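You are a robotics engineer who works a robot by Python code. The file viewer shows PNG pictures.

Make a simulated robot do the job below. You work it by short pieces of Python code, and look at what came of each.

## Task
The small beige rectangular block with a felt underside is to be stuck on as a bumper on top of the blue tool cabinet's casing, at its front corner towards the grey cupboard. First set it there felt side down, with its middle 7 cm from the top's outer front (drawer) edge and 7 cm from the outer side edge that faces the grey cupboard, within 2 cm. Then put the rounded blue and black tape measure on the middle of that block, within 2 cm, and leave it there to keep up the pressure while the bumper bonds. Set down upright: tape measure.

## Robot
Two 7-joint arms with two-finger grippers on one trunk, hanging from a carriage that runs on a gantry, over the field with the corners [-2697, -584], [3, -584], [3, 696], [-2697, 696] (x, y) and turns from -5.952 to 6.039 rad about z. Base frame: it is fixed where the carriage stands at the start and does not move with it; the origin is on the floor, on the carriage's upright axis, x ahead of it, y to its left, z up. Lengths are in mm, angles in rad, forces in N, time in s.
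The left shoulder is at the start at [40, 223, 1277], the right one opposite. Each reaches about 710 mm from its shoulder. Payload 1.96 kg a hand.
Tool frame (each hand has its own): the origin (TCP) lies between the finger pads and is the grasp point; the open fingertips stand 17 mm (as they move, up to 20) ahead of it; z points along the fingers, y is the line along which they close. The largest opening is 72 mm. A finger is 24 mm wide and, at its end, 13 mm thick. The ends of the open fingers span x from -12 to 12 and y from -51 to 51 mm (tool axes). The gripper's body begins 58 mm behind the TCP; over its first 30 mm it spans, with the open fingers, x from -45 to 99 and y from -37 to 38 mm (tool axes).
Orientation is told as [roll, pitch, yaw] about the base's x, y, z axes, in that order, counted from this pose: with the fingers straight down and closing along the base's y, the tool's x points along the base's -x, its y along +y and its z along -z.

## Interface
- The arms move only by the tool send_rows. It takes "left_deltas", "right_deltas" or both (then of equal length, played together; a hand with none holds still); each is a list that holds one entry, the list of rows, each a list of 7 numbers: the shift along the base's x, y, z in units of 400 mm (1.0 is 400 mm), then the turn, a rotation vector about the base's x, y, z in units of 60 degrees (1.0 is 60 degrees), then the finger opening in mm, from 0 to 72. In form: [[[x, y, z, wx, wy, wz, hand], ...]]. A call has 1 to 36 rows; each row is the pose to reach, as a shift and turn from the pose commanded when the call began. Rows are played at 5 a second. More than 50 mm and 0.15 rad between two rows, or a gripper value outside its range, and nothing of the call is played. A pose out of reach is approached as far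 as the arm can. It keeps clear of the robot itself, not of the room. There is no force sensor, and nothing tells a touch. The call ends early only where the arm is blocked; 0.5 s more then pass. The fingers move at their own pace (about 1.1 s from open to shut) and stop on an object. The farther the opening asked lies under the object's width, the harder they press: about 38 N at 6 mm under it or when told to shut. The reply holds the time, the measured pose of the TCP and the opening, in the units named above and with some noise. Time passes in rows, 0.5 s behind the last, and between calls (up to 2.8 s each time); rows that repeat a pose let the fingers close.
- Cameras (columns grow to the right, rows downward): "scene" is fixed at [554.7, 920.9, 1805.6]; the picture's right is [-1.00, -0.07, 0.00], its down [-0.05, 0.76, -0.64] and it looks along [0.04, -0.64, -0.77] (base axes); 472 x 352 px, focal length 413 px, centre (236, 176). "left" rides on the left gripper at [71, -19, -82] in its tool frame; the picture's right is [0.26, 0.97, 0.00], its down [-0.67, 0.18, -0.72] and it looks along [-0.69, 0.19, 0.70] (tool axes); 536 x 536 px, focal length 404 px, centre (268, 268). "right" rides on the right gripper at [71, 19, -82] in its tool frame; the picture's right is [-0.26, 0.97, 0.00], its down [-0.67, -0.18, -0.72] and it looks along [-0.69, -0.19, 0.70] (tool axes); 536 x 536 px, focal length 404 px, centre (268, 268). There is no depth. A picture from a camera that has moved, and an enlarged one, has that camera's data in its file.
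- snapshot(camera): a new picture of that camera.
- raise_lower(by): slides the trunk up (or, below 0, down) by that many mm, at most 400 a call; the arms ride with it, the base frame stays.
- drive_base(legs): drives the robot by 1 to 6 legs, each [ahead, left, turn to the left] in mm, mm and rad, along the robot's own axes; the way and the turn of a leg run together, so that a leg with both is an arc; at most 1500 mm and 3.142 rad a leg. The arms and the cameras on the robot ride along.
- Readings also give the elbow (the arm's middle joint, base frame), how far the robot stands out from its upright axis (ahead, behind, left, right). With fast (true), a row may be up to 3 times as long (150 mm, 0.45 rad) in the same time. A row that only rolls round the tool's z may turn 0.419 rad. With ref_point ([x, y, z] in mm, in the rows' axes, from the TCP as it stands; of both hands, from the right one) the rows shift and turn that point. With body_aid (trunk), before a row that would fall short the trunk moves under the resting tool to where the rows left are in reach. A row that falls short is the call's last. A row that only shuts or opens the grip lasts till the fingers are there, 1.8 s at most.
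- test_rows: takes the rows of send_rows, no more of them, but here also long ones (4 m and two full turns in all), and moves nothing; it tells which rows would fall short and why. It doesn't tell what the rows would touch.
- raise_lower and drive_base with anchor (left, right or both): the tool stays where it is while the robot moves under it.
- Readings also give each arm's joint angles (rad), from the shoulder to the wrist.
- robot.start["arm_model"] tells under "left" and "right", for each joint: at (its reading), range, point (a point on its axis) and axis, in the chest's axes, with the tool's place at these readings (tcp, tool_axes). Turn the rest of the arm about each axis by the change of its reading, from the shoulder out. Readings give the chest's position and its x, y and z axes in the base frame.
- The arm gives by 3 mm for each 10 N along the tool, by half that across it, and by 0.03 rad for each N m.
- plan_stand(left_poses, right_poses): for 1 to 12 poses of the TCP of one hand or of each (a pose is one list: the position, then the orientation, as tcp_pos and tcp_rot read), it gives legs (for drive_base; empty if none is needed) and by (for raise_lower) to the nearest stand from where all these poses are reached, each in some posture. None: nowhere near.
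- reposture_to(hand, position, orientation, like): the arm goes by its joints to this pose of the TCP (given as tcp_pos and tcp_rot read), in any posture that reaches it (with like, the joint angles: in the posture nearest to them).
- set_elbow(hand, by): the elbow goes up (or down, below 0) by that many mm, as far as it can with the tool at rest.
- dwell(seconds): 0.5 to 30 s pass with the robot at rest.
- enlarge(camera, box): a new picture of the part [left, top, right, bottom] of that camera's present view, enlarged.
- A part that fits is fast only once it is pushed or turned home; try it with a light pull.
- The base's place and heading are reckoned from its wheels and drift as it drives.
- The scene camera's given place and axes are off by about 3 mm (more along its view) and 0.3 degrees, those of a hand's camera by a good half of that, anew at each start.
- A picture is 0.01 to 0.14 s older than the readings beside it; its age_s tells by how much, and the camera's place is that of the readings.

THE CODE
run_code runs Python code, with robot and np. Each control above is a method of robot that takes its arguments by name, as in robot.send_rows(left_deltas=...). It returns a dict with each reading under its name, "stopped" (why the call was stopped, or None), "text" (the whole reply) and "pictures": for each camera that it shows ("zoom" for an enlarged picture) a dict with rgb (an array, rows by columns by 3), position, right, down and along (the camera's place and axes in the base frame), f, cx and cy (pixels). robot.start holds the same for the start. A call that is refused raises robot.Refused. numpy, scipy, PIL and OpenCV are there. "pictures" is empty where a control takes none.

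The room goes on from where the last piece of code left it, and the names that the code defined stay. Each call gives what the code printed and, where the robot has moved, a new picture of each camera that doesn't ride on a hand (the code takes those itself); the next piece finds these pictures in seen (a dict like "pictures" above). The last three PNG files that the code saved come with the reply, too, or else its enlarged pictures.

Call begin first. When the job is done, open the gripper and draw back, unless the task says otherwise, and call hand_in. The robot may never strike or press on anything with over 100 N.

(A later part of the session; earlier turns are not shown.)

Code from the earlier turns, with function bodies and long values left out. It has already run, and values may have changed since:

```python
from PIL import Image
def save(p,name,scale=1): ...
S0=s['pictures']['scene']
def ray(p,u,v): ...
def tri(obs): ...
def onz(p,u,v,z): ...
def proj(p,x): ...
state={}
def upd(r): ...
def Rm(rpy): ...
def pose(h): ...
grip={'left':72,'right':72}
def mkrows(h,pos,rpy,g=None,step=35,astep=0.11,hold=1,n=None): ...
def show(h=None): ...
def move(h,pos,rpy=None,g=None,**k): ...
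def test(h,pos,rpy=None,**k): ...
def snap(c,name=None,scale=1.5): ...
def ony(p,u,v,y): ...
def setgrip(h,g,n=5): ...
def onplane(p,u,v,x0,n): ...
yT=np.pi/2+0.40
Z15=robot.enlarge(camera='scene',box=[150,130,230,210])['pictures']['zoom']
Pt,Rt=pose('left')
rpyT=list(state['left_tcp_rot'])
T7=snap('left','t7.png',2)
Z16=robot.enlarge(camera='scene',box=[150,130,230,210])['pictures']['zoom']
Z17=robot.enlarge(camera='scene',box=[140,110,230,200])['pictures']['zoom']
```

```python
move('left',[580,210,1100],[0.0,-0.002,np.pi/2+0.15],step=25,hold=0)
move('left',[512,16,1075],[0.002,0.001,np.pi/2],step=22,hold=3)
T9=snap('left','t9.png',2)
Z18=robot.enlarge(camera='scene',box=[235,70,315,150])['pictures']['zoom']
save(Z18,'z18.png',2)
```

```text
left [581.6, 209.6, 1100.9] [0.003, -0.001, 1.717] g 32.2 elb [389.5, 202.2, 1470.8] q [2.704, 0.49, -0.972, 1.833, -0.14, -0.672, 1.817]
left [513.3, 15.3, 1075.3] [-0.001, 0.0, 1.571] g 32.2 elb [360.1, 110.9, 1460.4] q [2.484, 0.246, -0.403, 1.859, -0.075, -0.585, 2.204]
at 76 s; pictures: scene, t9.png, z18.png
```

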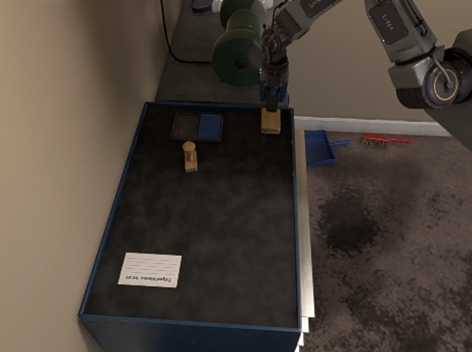

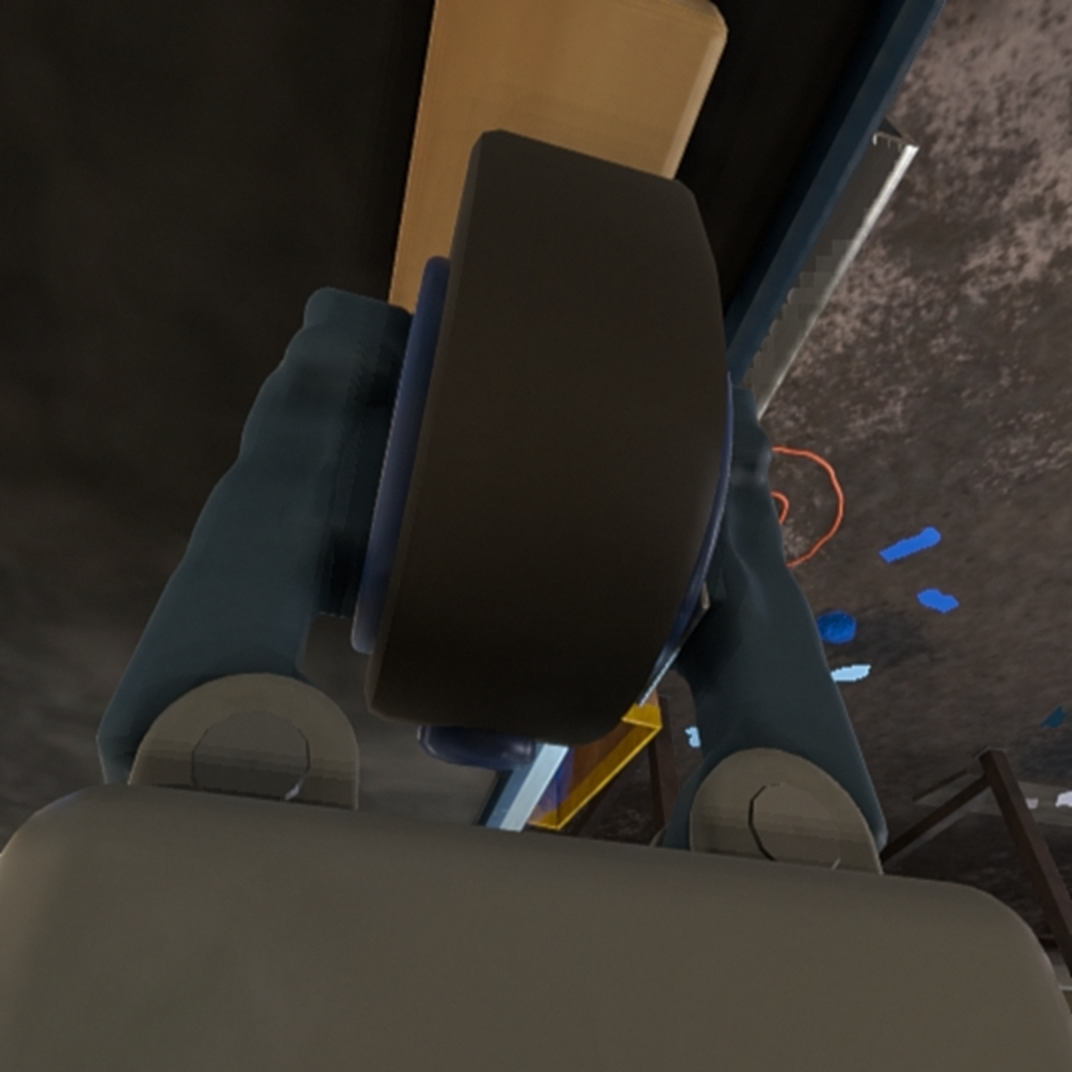

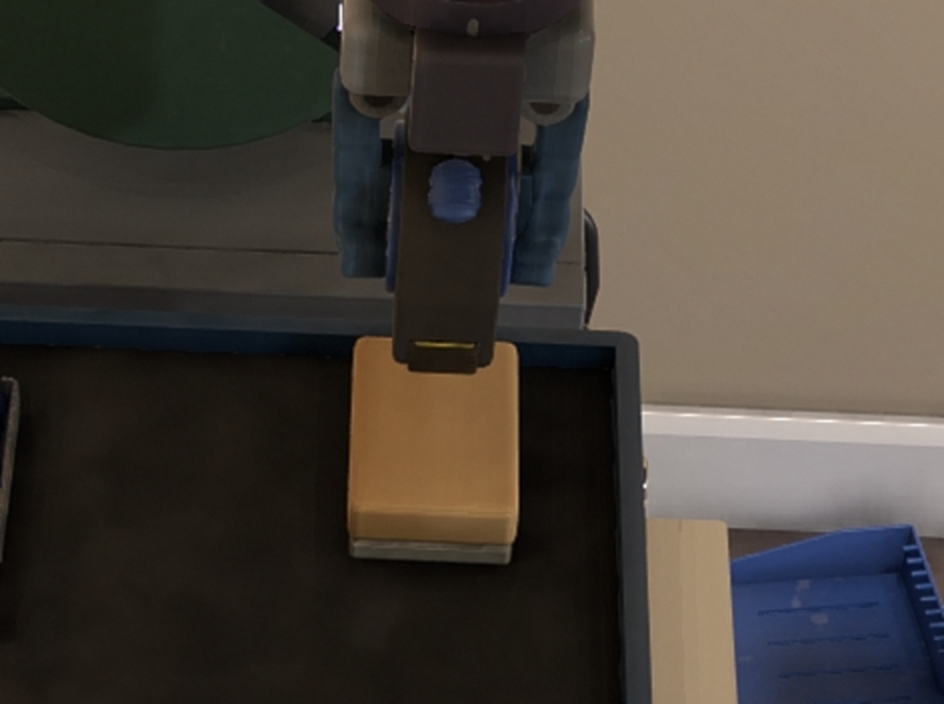

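```python
print([onz(T9,u/2,v/2,985) for u,v in [(729,28),(673,178),(436,0),(389,300)]])
print('tape back bottom (at pick)',[onz(T7,u/2,v/2,961) for u,v in [(482,125),(690,182)]], Pt)
move('left',[512,15,1032],[0.002,0.001,np.pi/2],step=10,hold=3)
T10=snap('left','t10.png',2)
Z19=robot.enlarge(camera='scene',box=[240,80,310,150])['pictures']['zoom']
save(Z19,'z19.png',2)
```

```text
[array([485.8, -23.1, 985. ]), array([485.6,   5.3, 985. ]), array([539.2, -13.3, 985. ]), array([539.5,  49.1, 985. ])]
tape back bottom (at pick) [array([737.3, 251.9, 961. ]), array([709.8, 239.9, 961. ])] [711.8 272.9 995.2]
left [509.9, 16.7, 1032.3] [-0.001, 0.0, 1.571] g 32.2 elb [378.4, 92.9, 1433.1] q [2.354, 0.286, -0.361, 1.834, -0.073, -0.478, 2.21]
at 78 s; pictures: scene, t10.png, z19.png
```

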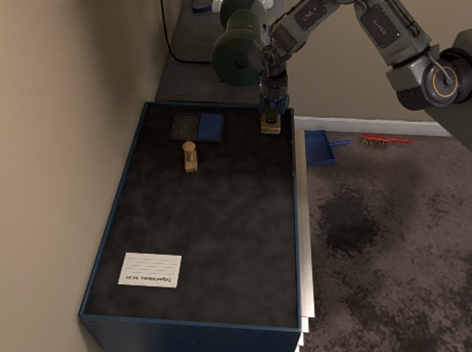

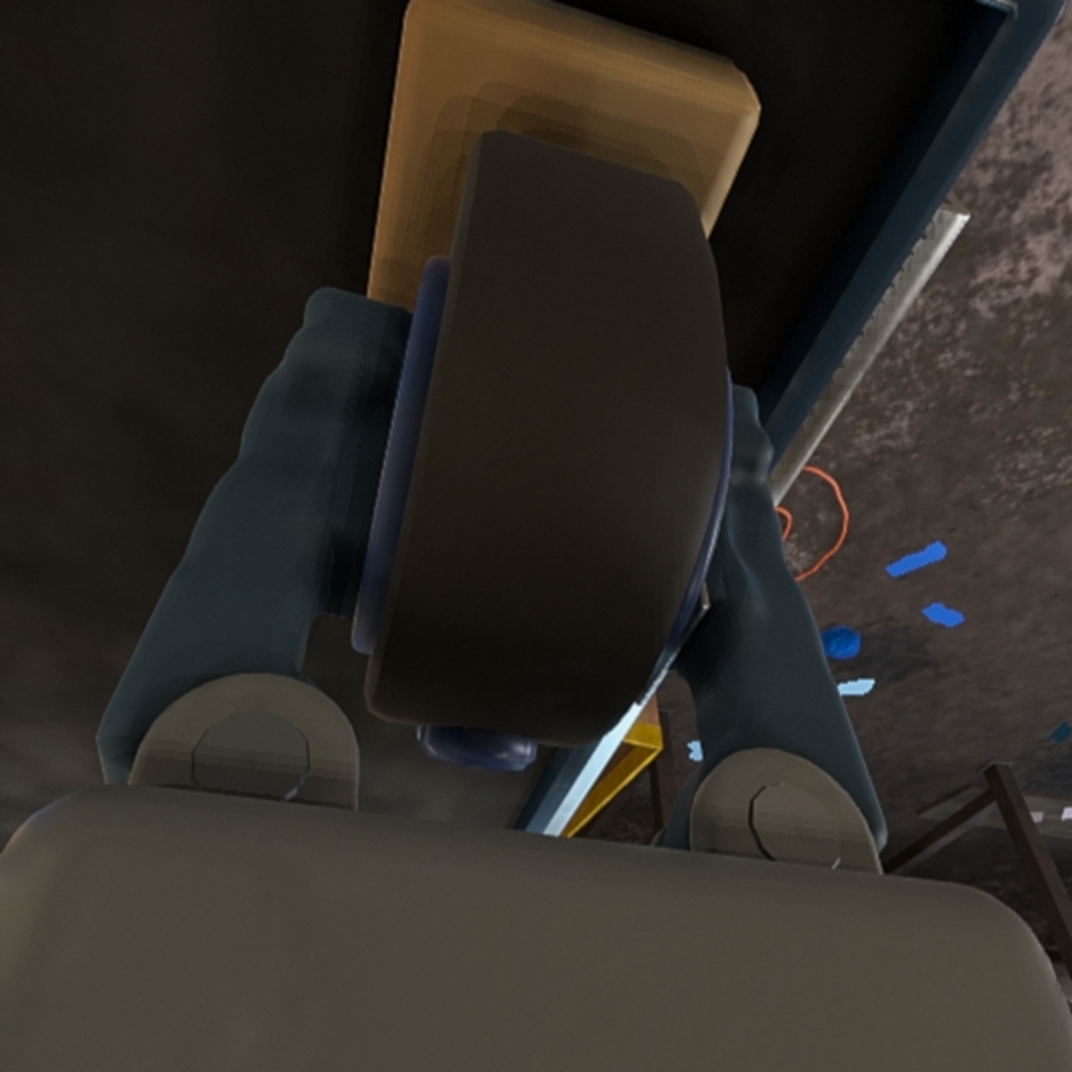

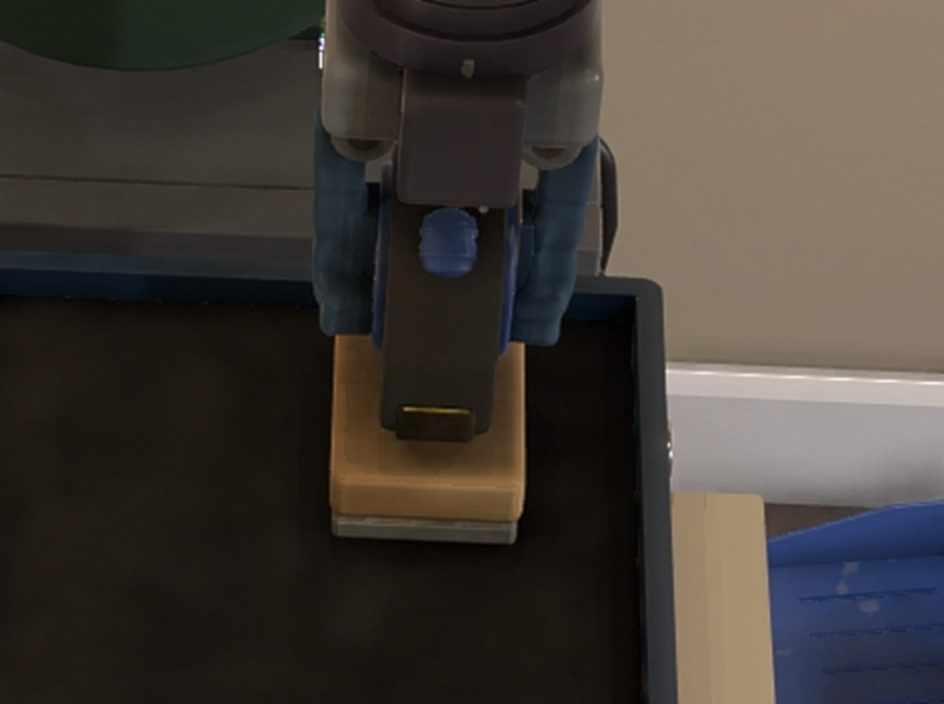

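```python
print([onz(T10,u/2,v/2,985) for u,v in [(762,106),(707,237),(405,10),(367,295)]])
move('left',[512.3,15.3,1024],[0.002,0.001,np.pi/2],step=4,hold=3)
Za=robot.enlarge(camera='scene',box=[252,100,292,140])['pictures']['zoom']
Ta=snap('left')
def rel(h,d,n=2,hold=3):
    rows=[[d[0]*i/n/400,d[1]*i/n/400,d[2]*i/n/400,0,0,0,grip[h]] for i in range(1,n+1)]
    rows+=[rows[-1]]*hold
    r=upd(robot.send_rows(**{h+'_deltas':[rows]}))
    if r['stopped']: print('STOPPED',r['stopped'])
    show(h)
p=pose('left')[0]
rel('left',[0,0,1020.3-p[2]])
Zb=robot.enlarge(camera='scene',box=[252,100,292,140])['pictures']['zoom']
Tb=snap('left','tb.png',2)
Image.fromarray(np.hstack([Za['rgb'],Zb['rgb']])).resize((1416,528),Image.LANCZOS).save('zab.png')
```

```text
[array([486.8, -22.7, 985. ]), array([486.5,  -1.8, 985. ]), array([539.9, -21.1, 985. ]), array([540. ,  23.5, 985. ])]
left [513.7, 14.5, 1024.6] [0.008, 0.002, 1.569] g 32.2 elb [384.1, 92.8, 1424.4] q [2.32, 0.302, -0.351, 1.803, -0.077, -0.482, 2.21]
left [513.9, 14.3, 1021.6] [0.005, 0.0, 1.567] g 32.2 elb [388.8, 91.3, 1424.3] q [2.311, 0.3, -0.347, 1.801, -0.075, -0.476, 2.211]
at 80 s; pictures: scene, tb.png, zab.png
```

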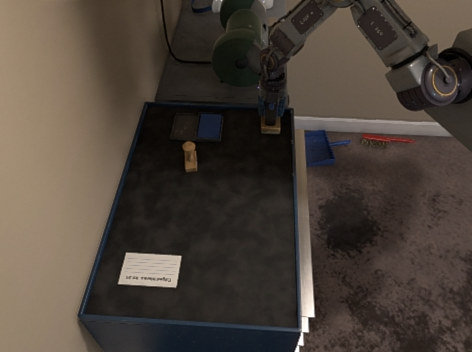

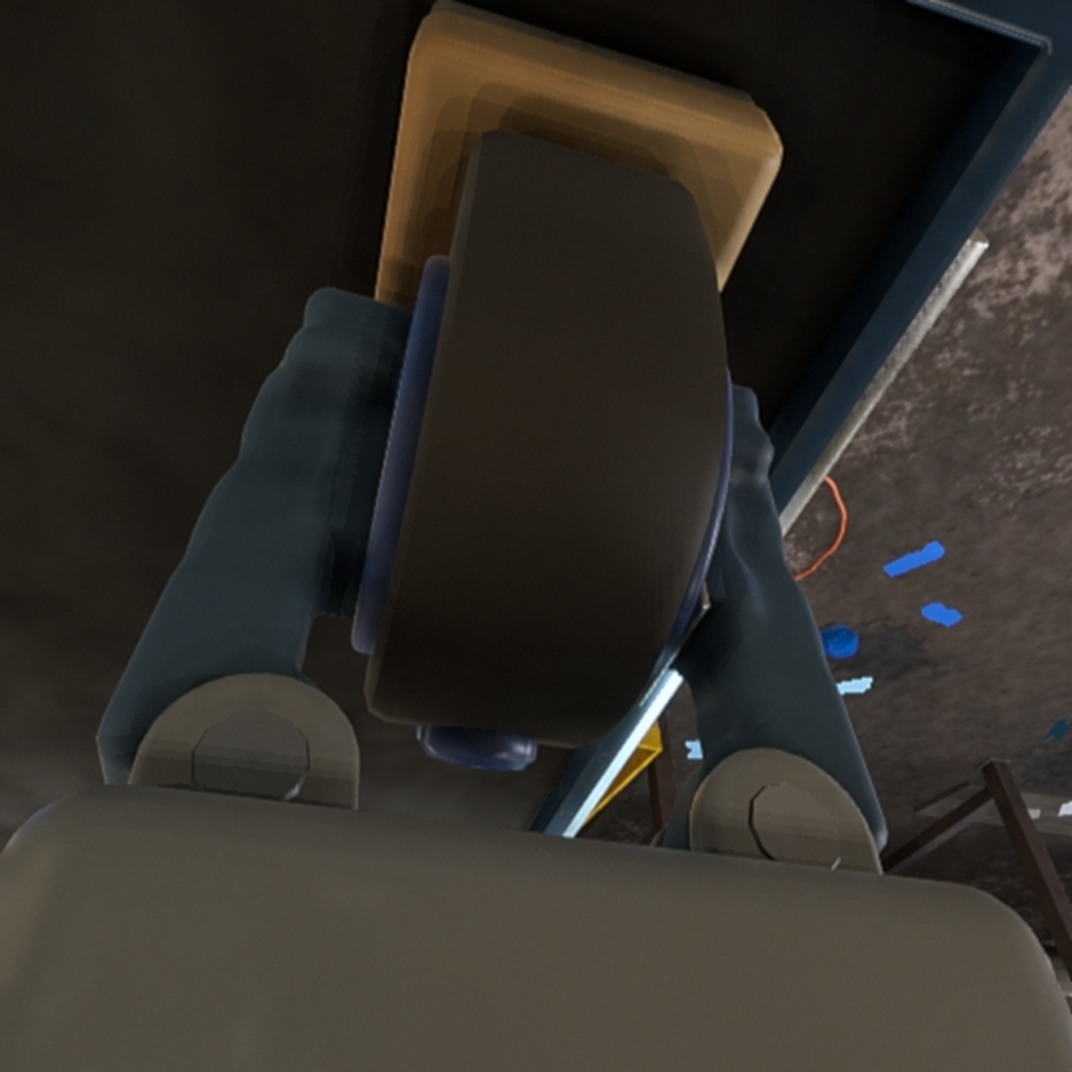

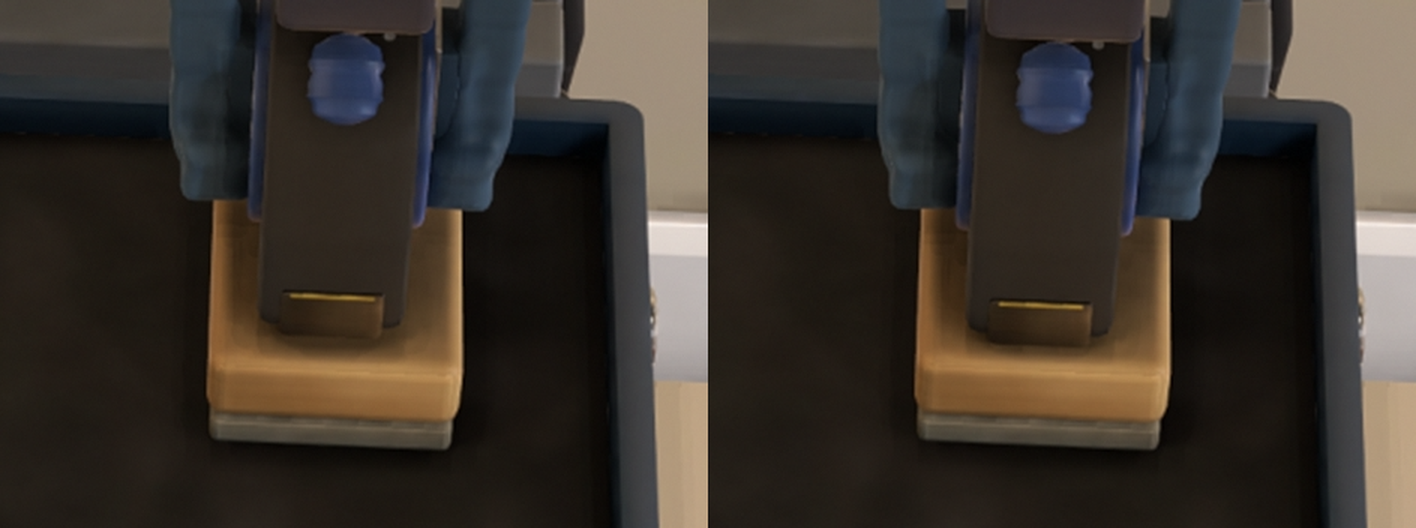

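```python
rel('left',[0,0,-2])
Zc=robot.enlarge(camera='scene',box=[252,100,292,140])['pictures']['zoom']
Tc=snap('left','tc.png',2)
Image.fromarray(np.hstack([Zb['rgb'],Zc['rgb']])).resize((1416,528),Image.LANCZOS).save('zab.png')
```

```text
left [514.1, 14.2, 1021.6] [0.007, 0.0, 1.57] g 32.2 elb [388.8, 91.3, 1424.3] q [2.311, 0.302, -0.347, 1.799, -0.075, -0.476, 2.211]
at 81 s; pictures: scene, tc.png, zab.png
```

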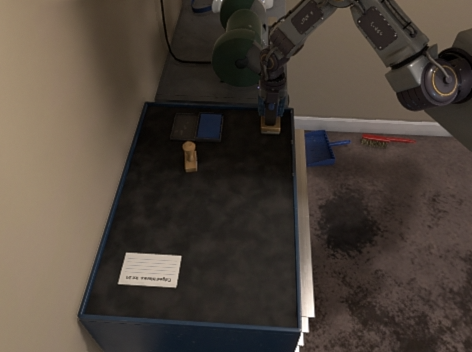

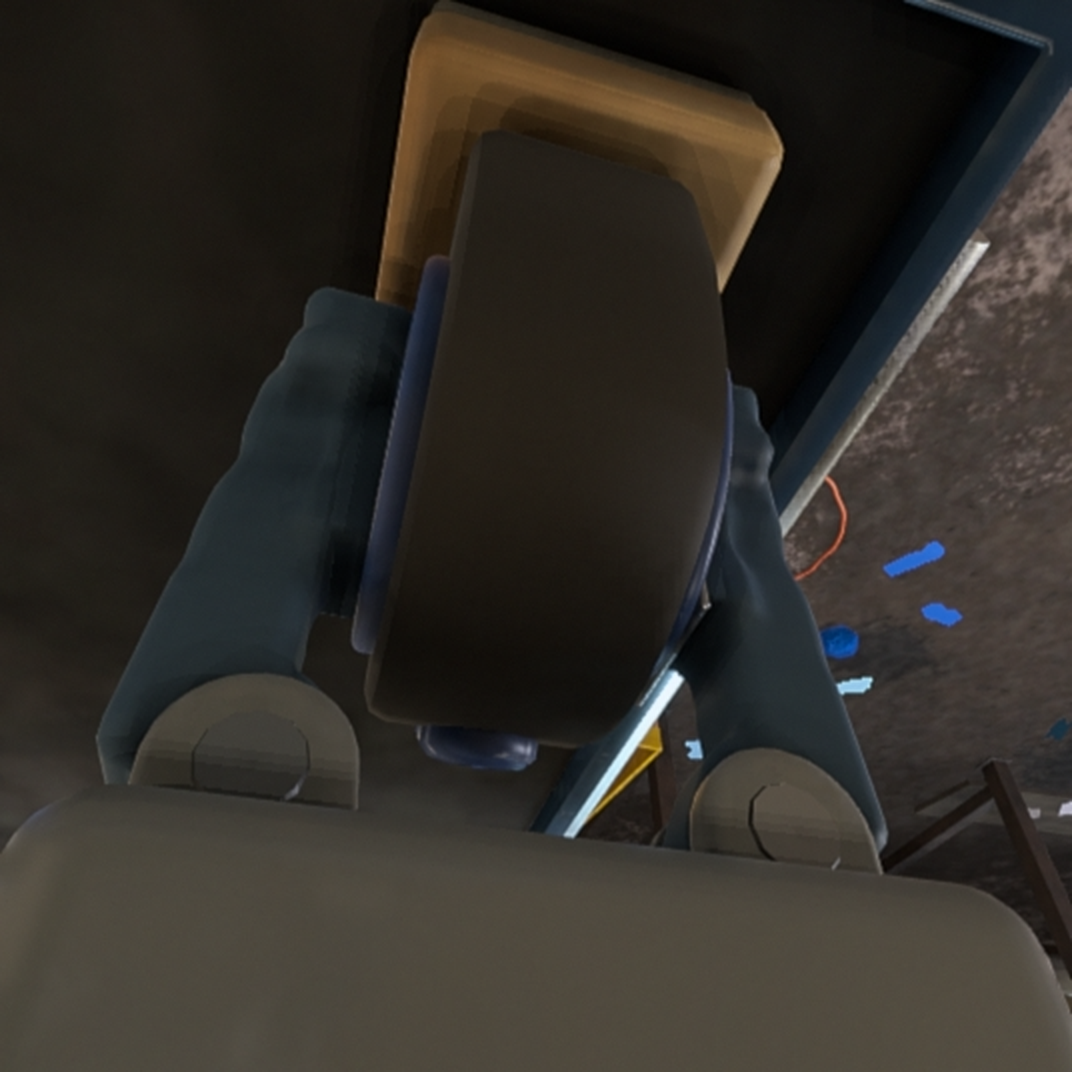

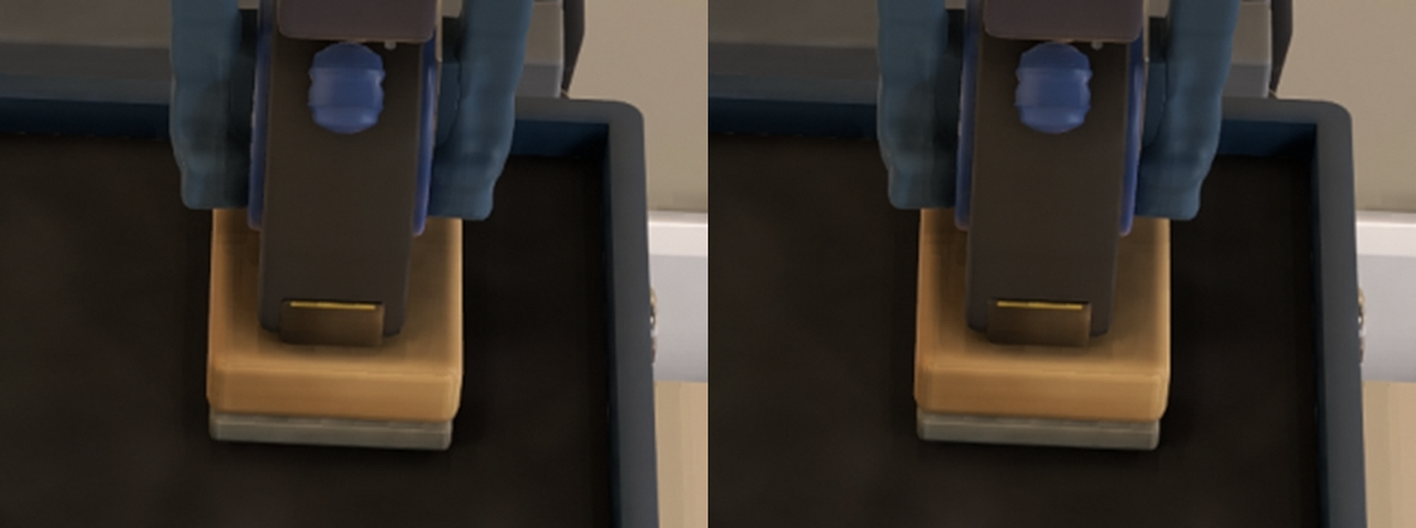

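```python
rel('left',[0,0,2],hold=1)
rows=[[0,0,0,0,0,0,g] for g in (30,34,38,44,52,62,72,72)]
grip['left']=72
upd(robot.send_rows(left_deltas=[rows])); show('left')
Td=snap('left','td.png',2)
rel('left',[0,0,75],n=7,hold=2)
Te=snap('left','te.png',2)
Zd=robot.enlarge(camera='scene',box=[240,80,310,150])['pictures']['zoom']
save(Zd,'zd.png',2)
```

```text
left [514.2, 14.2, 1021.6] [0.005, -0.001, 1.567] g 32.2 elb [388.8, 91.3, 1424.3] q [2.311, 0.302, -0.347, 1.799, -0.075, -0.476, 2.21]
left [513.3, 14.1, 1019.3] [0.005, 0.001, 1.567] g 71.6 elb [388.5, 93.0, 1424.9] q [2.306, 0.304, -0.346, 1.798, -0.075, -0.471, 2.21]
left [512.9, 13.8, 1094.2] [0.005, 0.001, 1.567] g 71.6 elb [355.2, 116.5, 1469.9] q [2.531, 0.234, -0.408, 1.848, -0.073, -0.649, 2.208]
at 87 s; pictures: scene, td.png, te.png, zd.png
```

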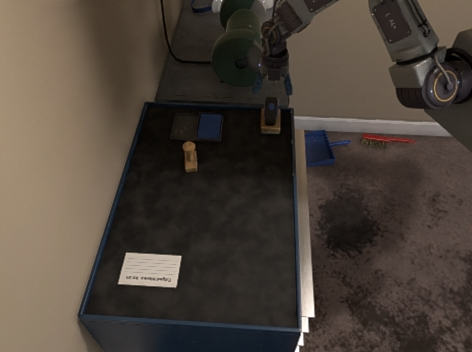

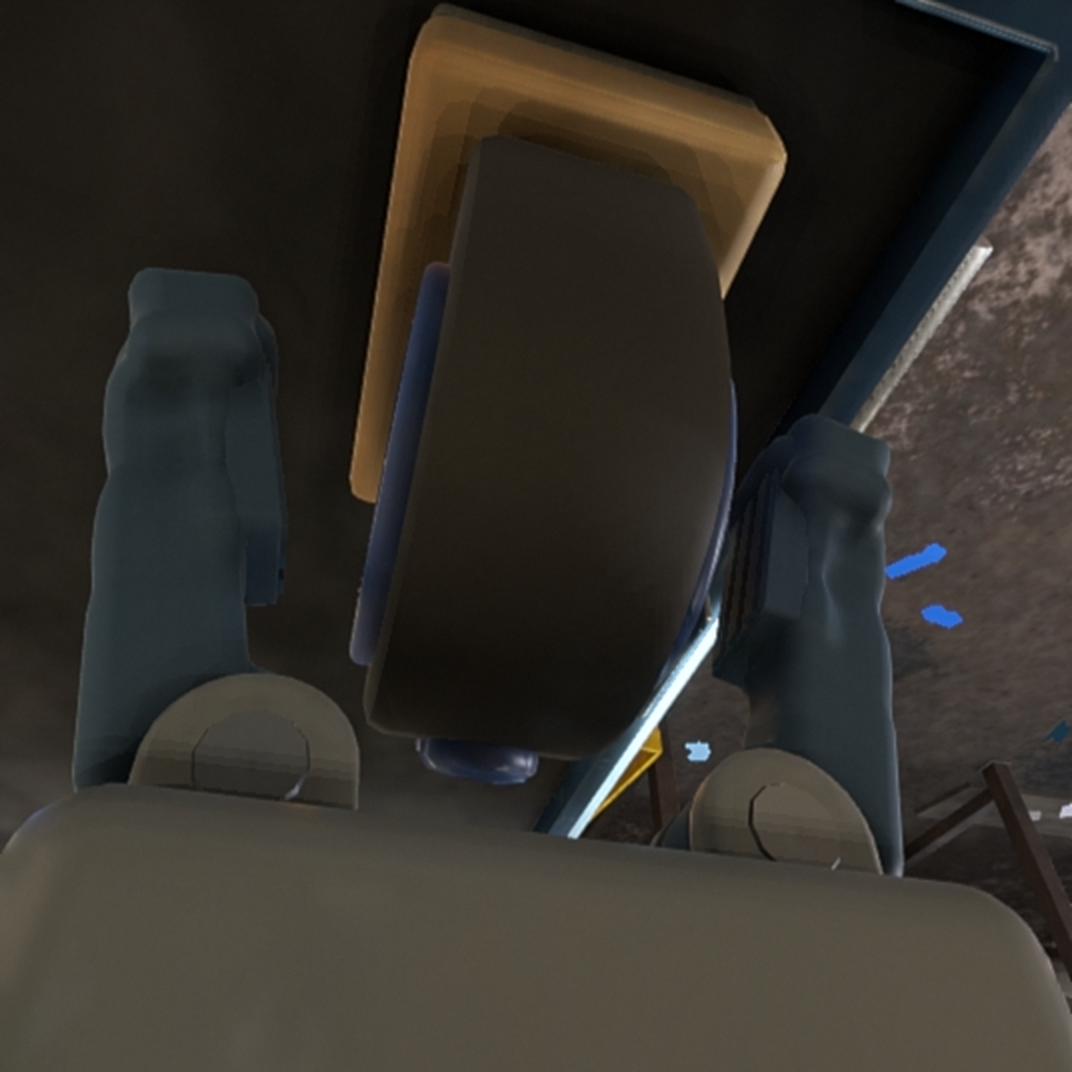

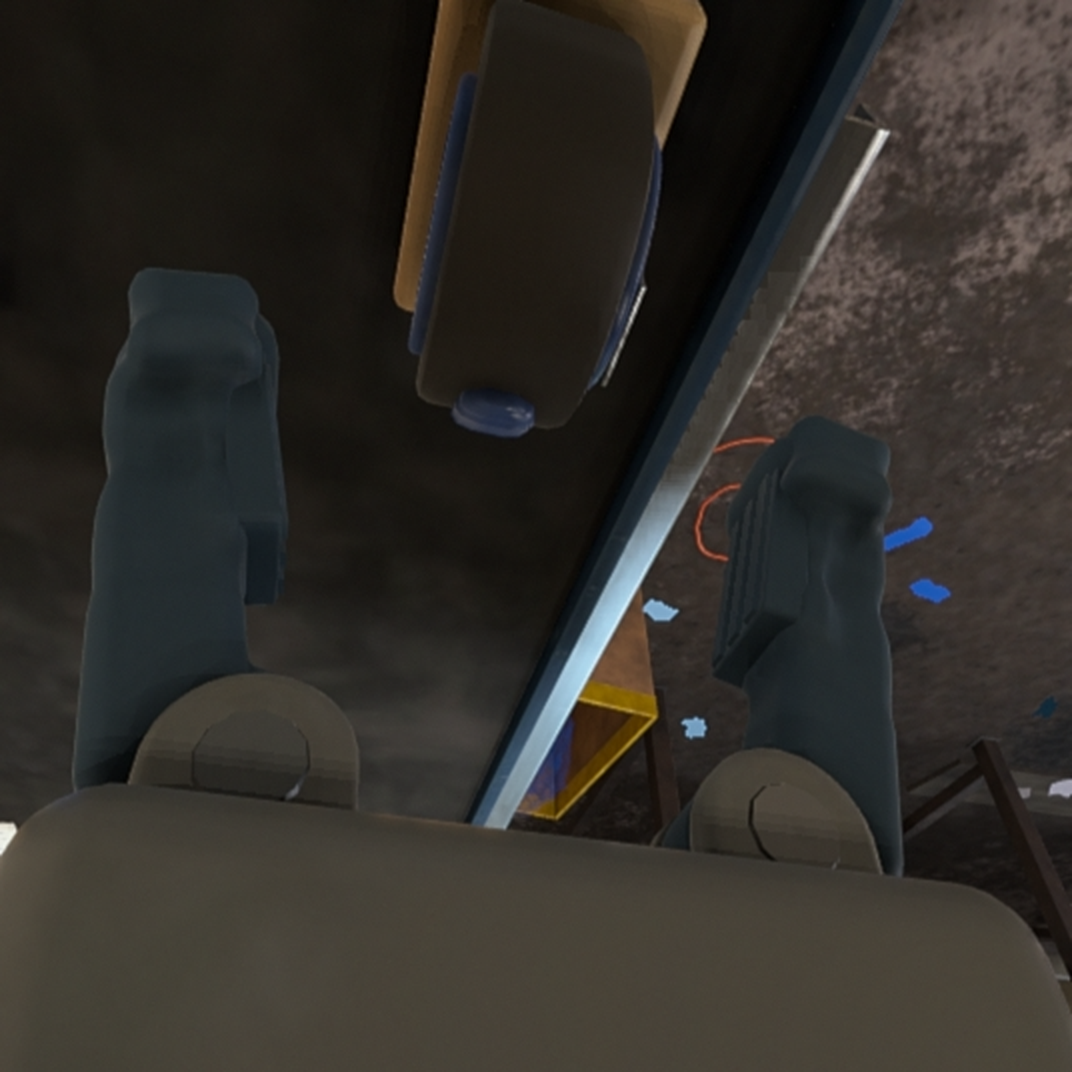

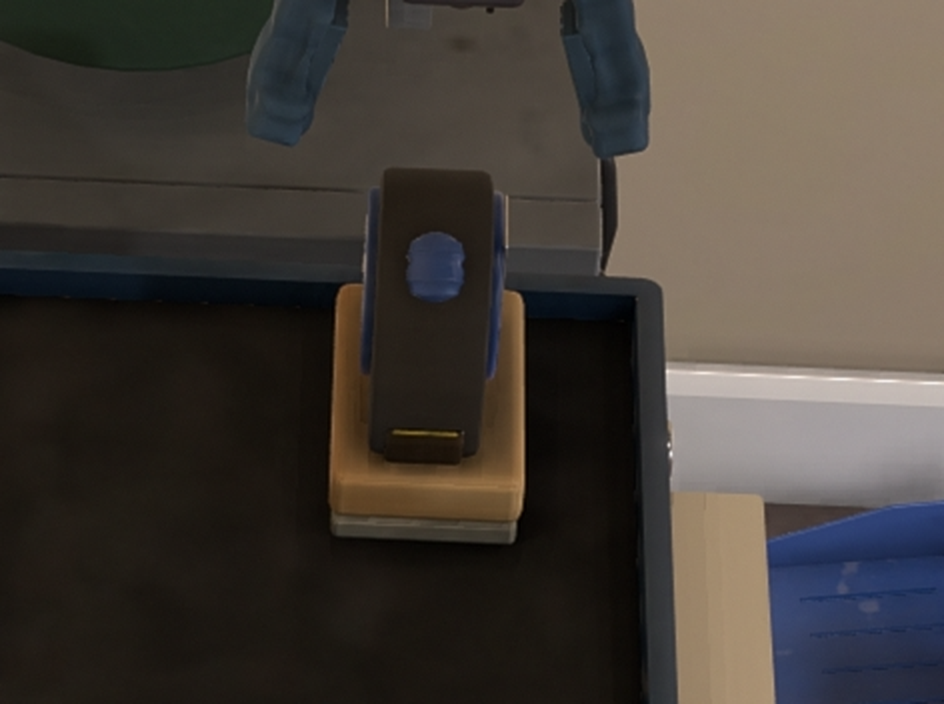

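```python
move('left',[500,10,1160],[0,0,np.pi/2],step=20,hold=0)
test('left',[410,0,1150],[0,0.1,0])
move('left',[410,0,1150],[0,0.1,0],hold=3)
F1=snap('left','f1.png',2)
upd(robot.dwell(seconds=5))
Ze=robot.enlarge(camera='scene',box=[240,80,310,150])['pictures']['zoom']
save(Ze,'ze.png',2)
S1=snap('scene')
Image.fromarray(np.hstack([S0['rgb'],S1['rgb']])).resize((1652,616),Image.LANCZOS).save('cmp.png')
```

```text
left [500.7, 10.1, 1159.8] [-0.002, 0.003, 1.575] g 71.6 elb [324.5, 136.6, 1501.2] q [2.717, 0.161, -0.41, 1.873, -0.049, -0.815, 2.232]
every row is in reach
left [410.8, 0.0, 1151.2] [0.003, 0.101, -0.001] g 71.6 elb [264.9, 109.3, 1508.6] q [2.738, -0.093, -0.449, 2.096, -0.429, -0.75, 0.951]
at 97 s; pictures: scene, f1.png, ze.png, cmp.png
```

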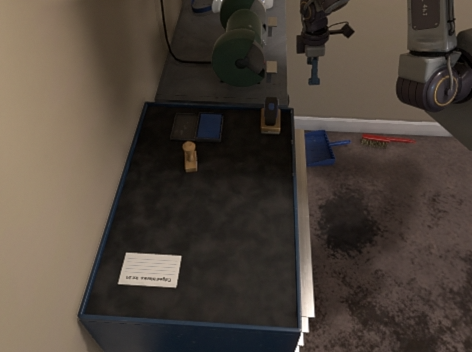

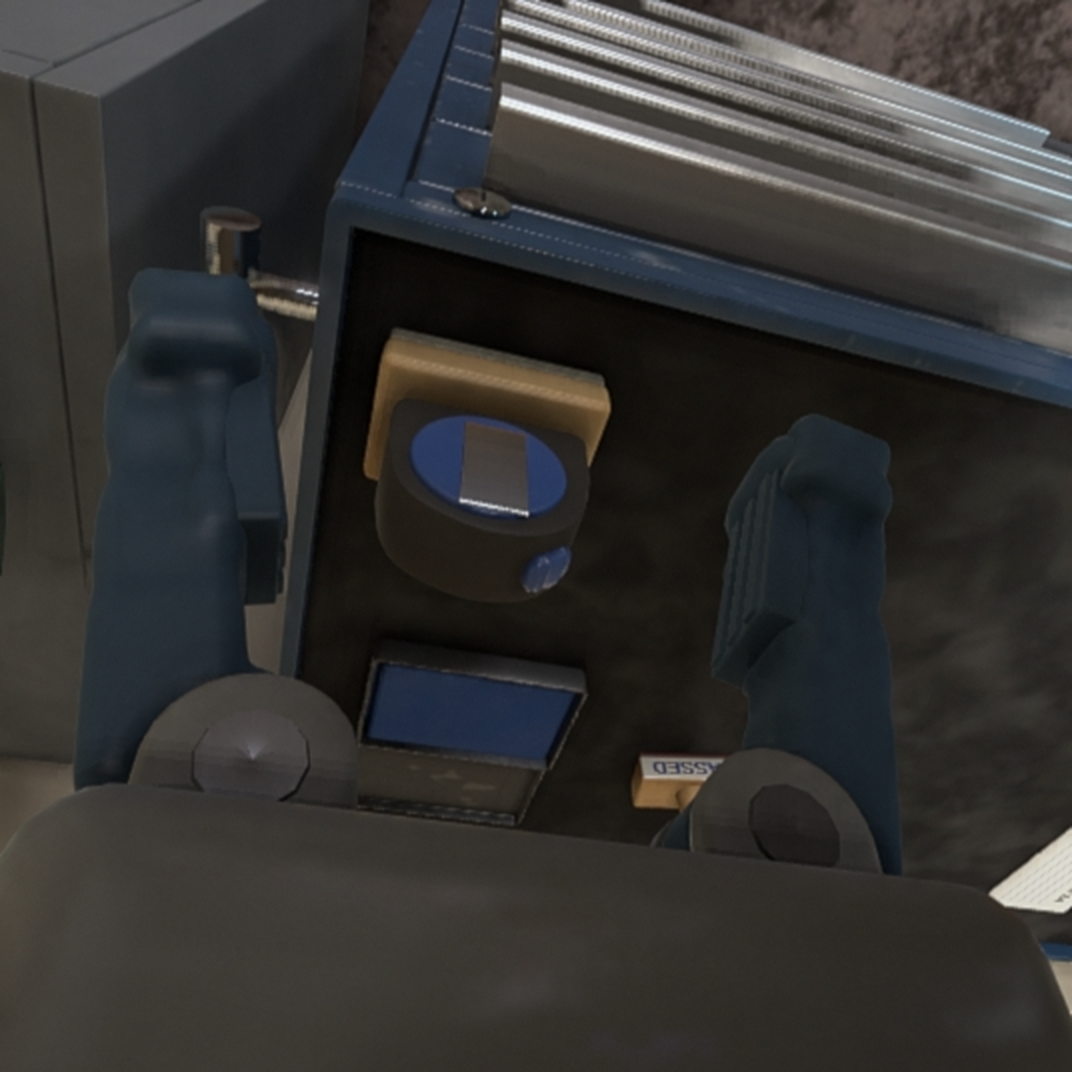

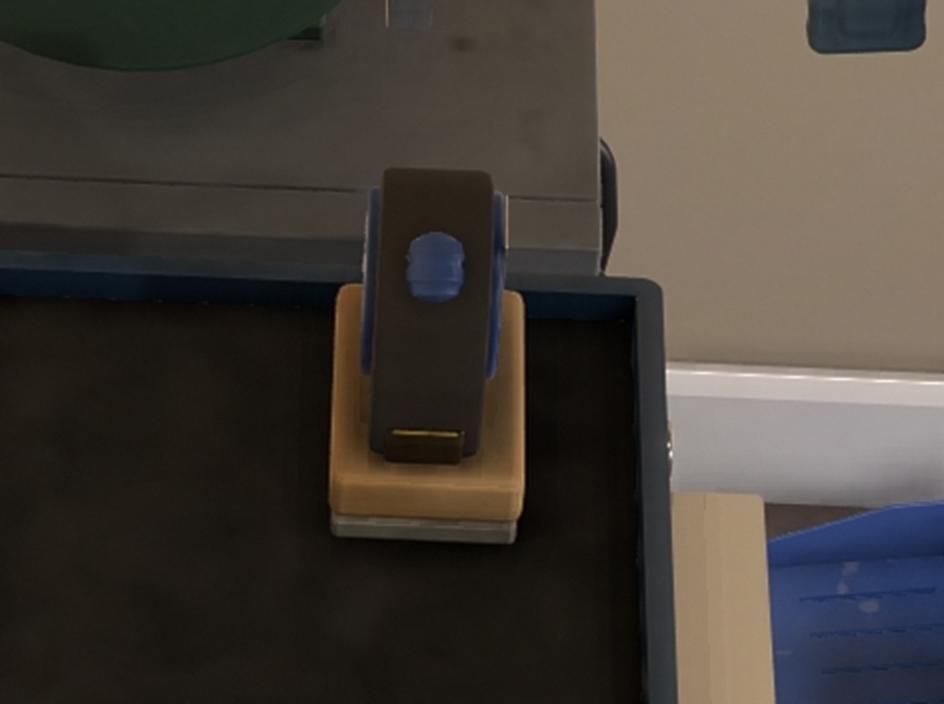

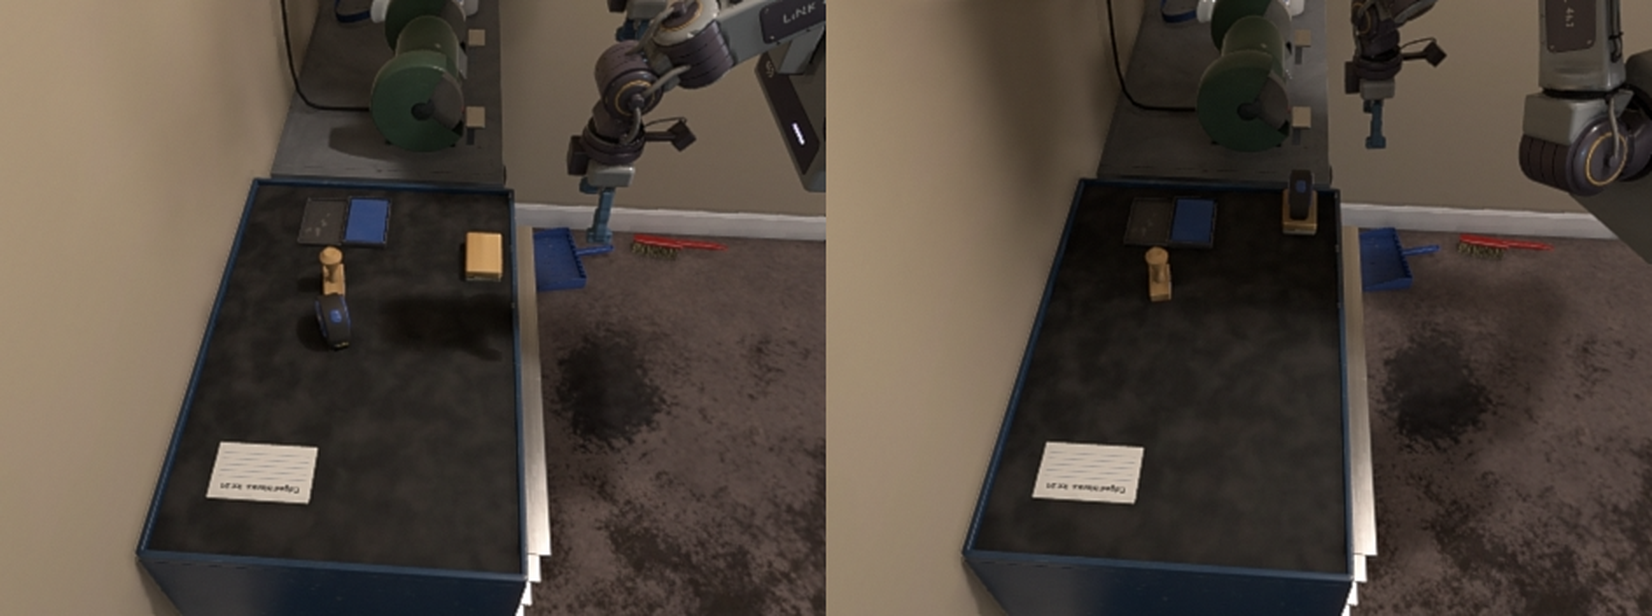

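```python
cor=onz(F1,330/2,200/2,969)
b=[onz(F1,u/2,v/2,985) for u,v in [(378,362),(612,410),(363,477)]]
bc=(b[1]+b[2])/2
t=[onz(F1,u/2,v/2,987) for u,v in [(394,397),(584,436)]]
print('corner',cor,'block',b,'centre',bc,'from edges',bc[:2]-cor[:2])
print('tape near bottom edge',t,'centre ~',(t[0]+t[1])/2+[15,0,0])
```

```text
corner [445.  -53.3 969. ] block [array([489.7, -29.7, 985. ]), array([488.1,  55.2, 985. ]), array([539.8, -28.5, 985. ])] centre [513.95  13.35 985.  ] from edges [68.95 66.65]
tape near bottom edge [array([500.8, -22.3, 987. ]), array([500.1,  48. , 987. ])] centre ~ [515.45  12.85 987.  ]
at 97 s; pictures: none, as the robot has not moved
```

Request:
hand_in()

```text
Handed in.
```

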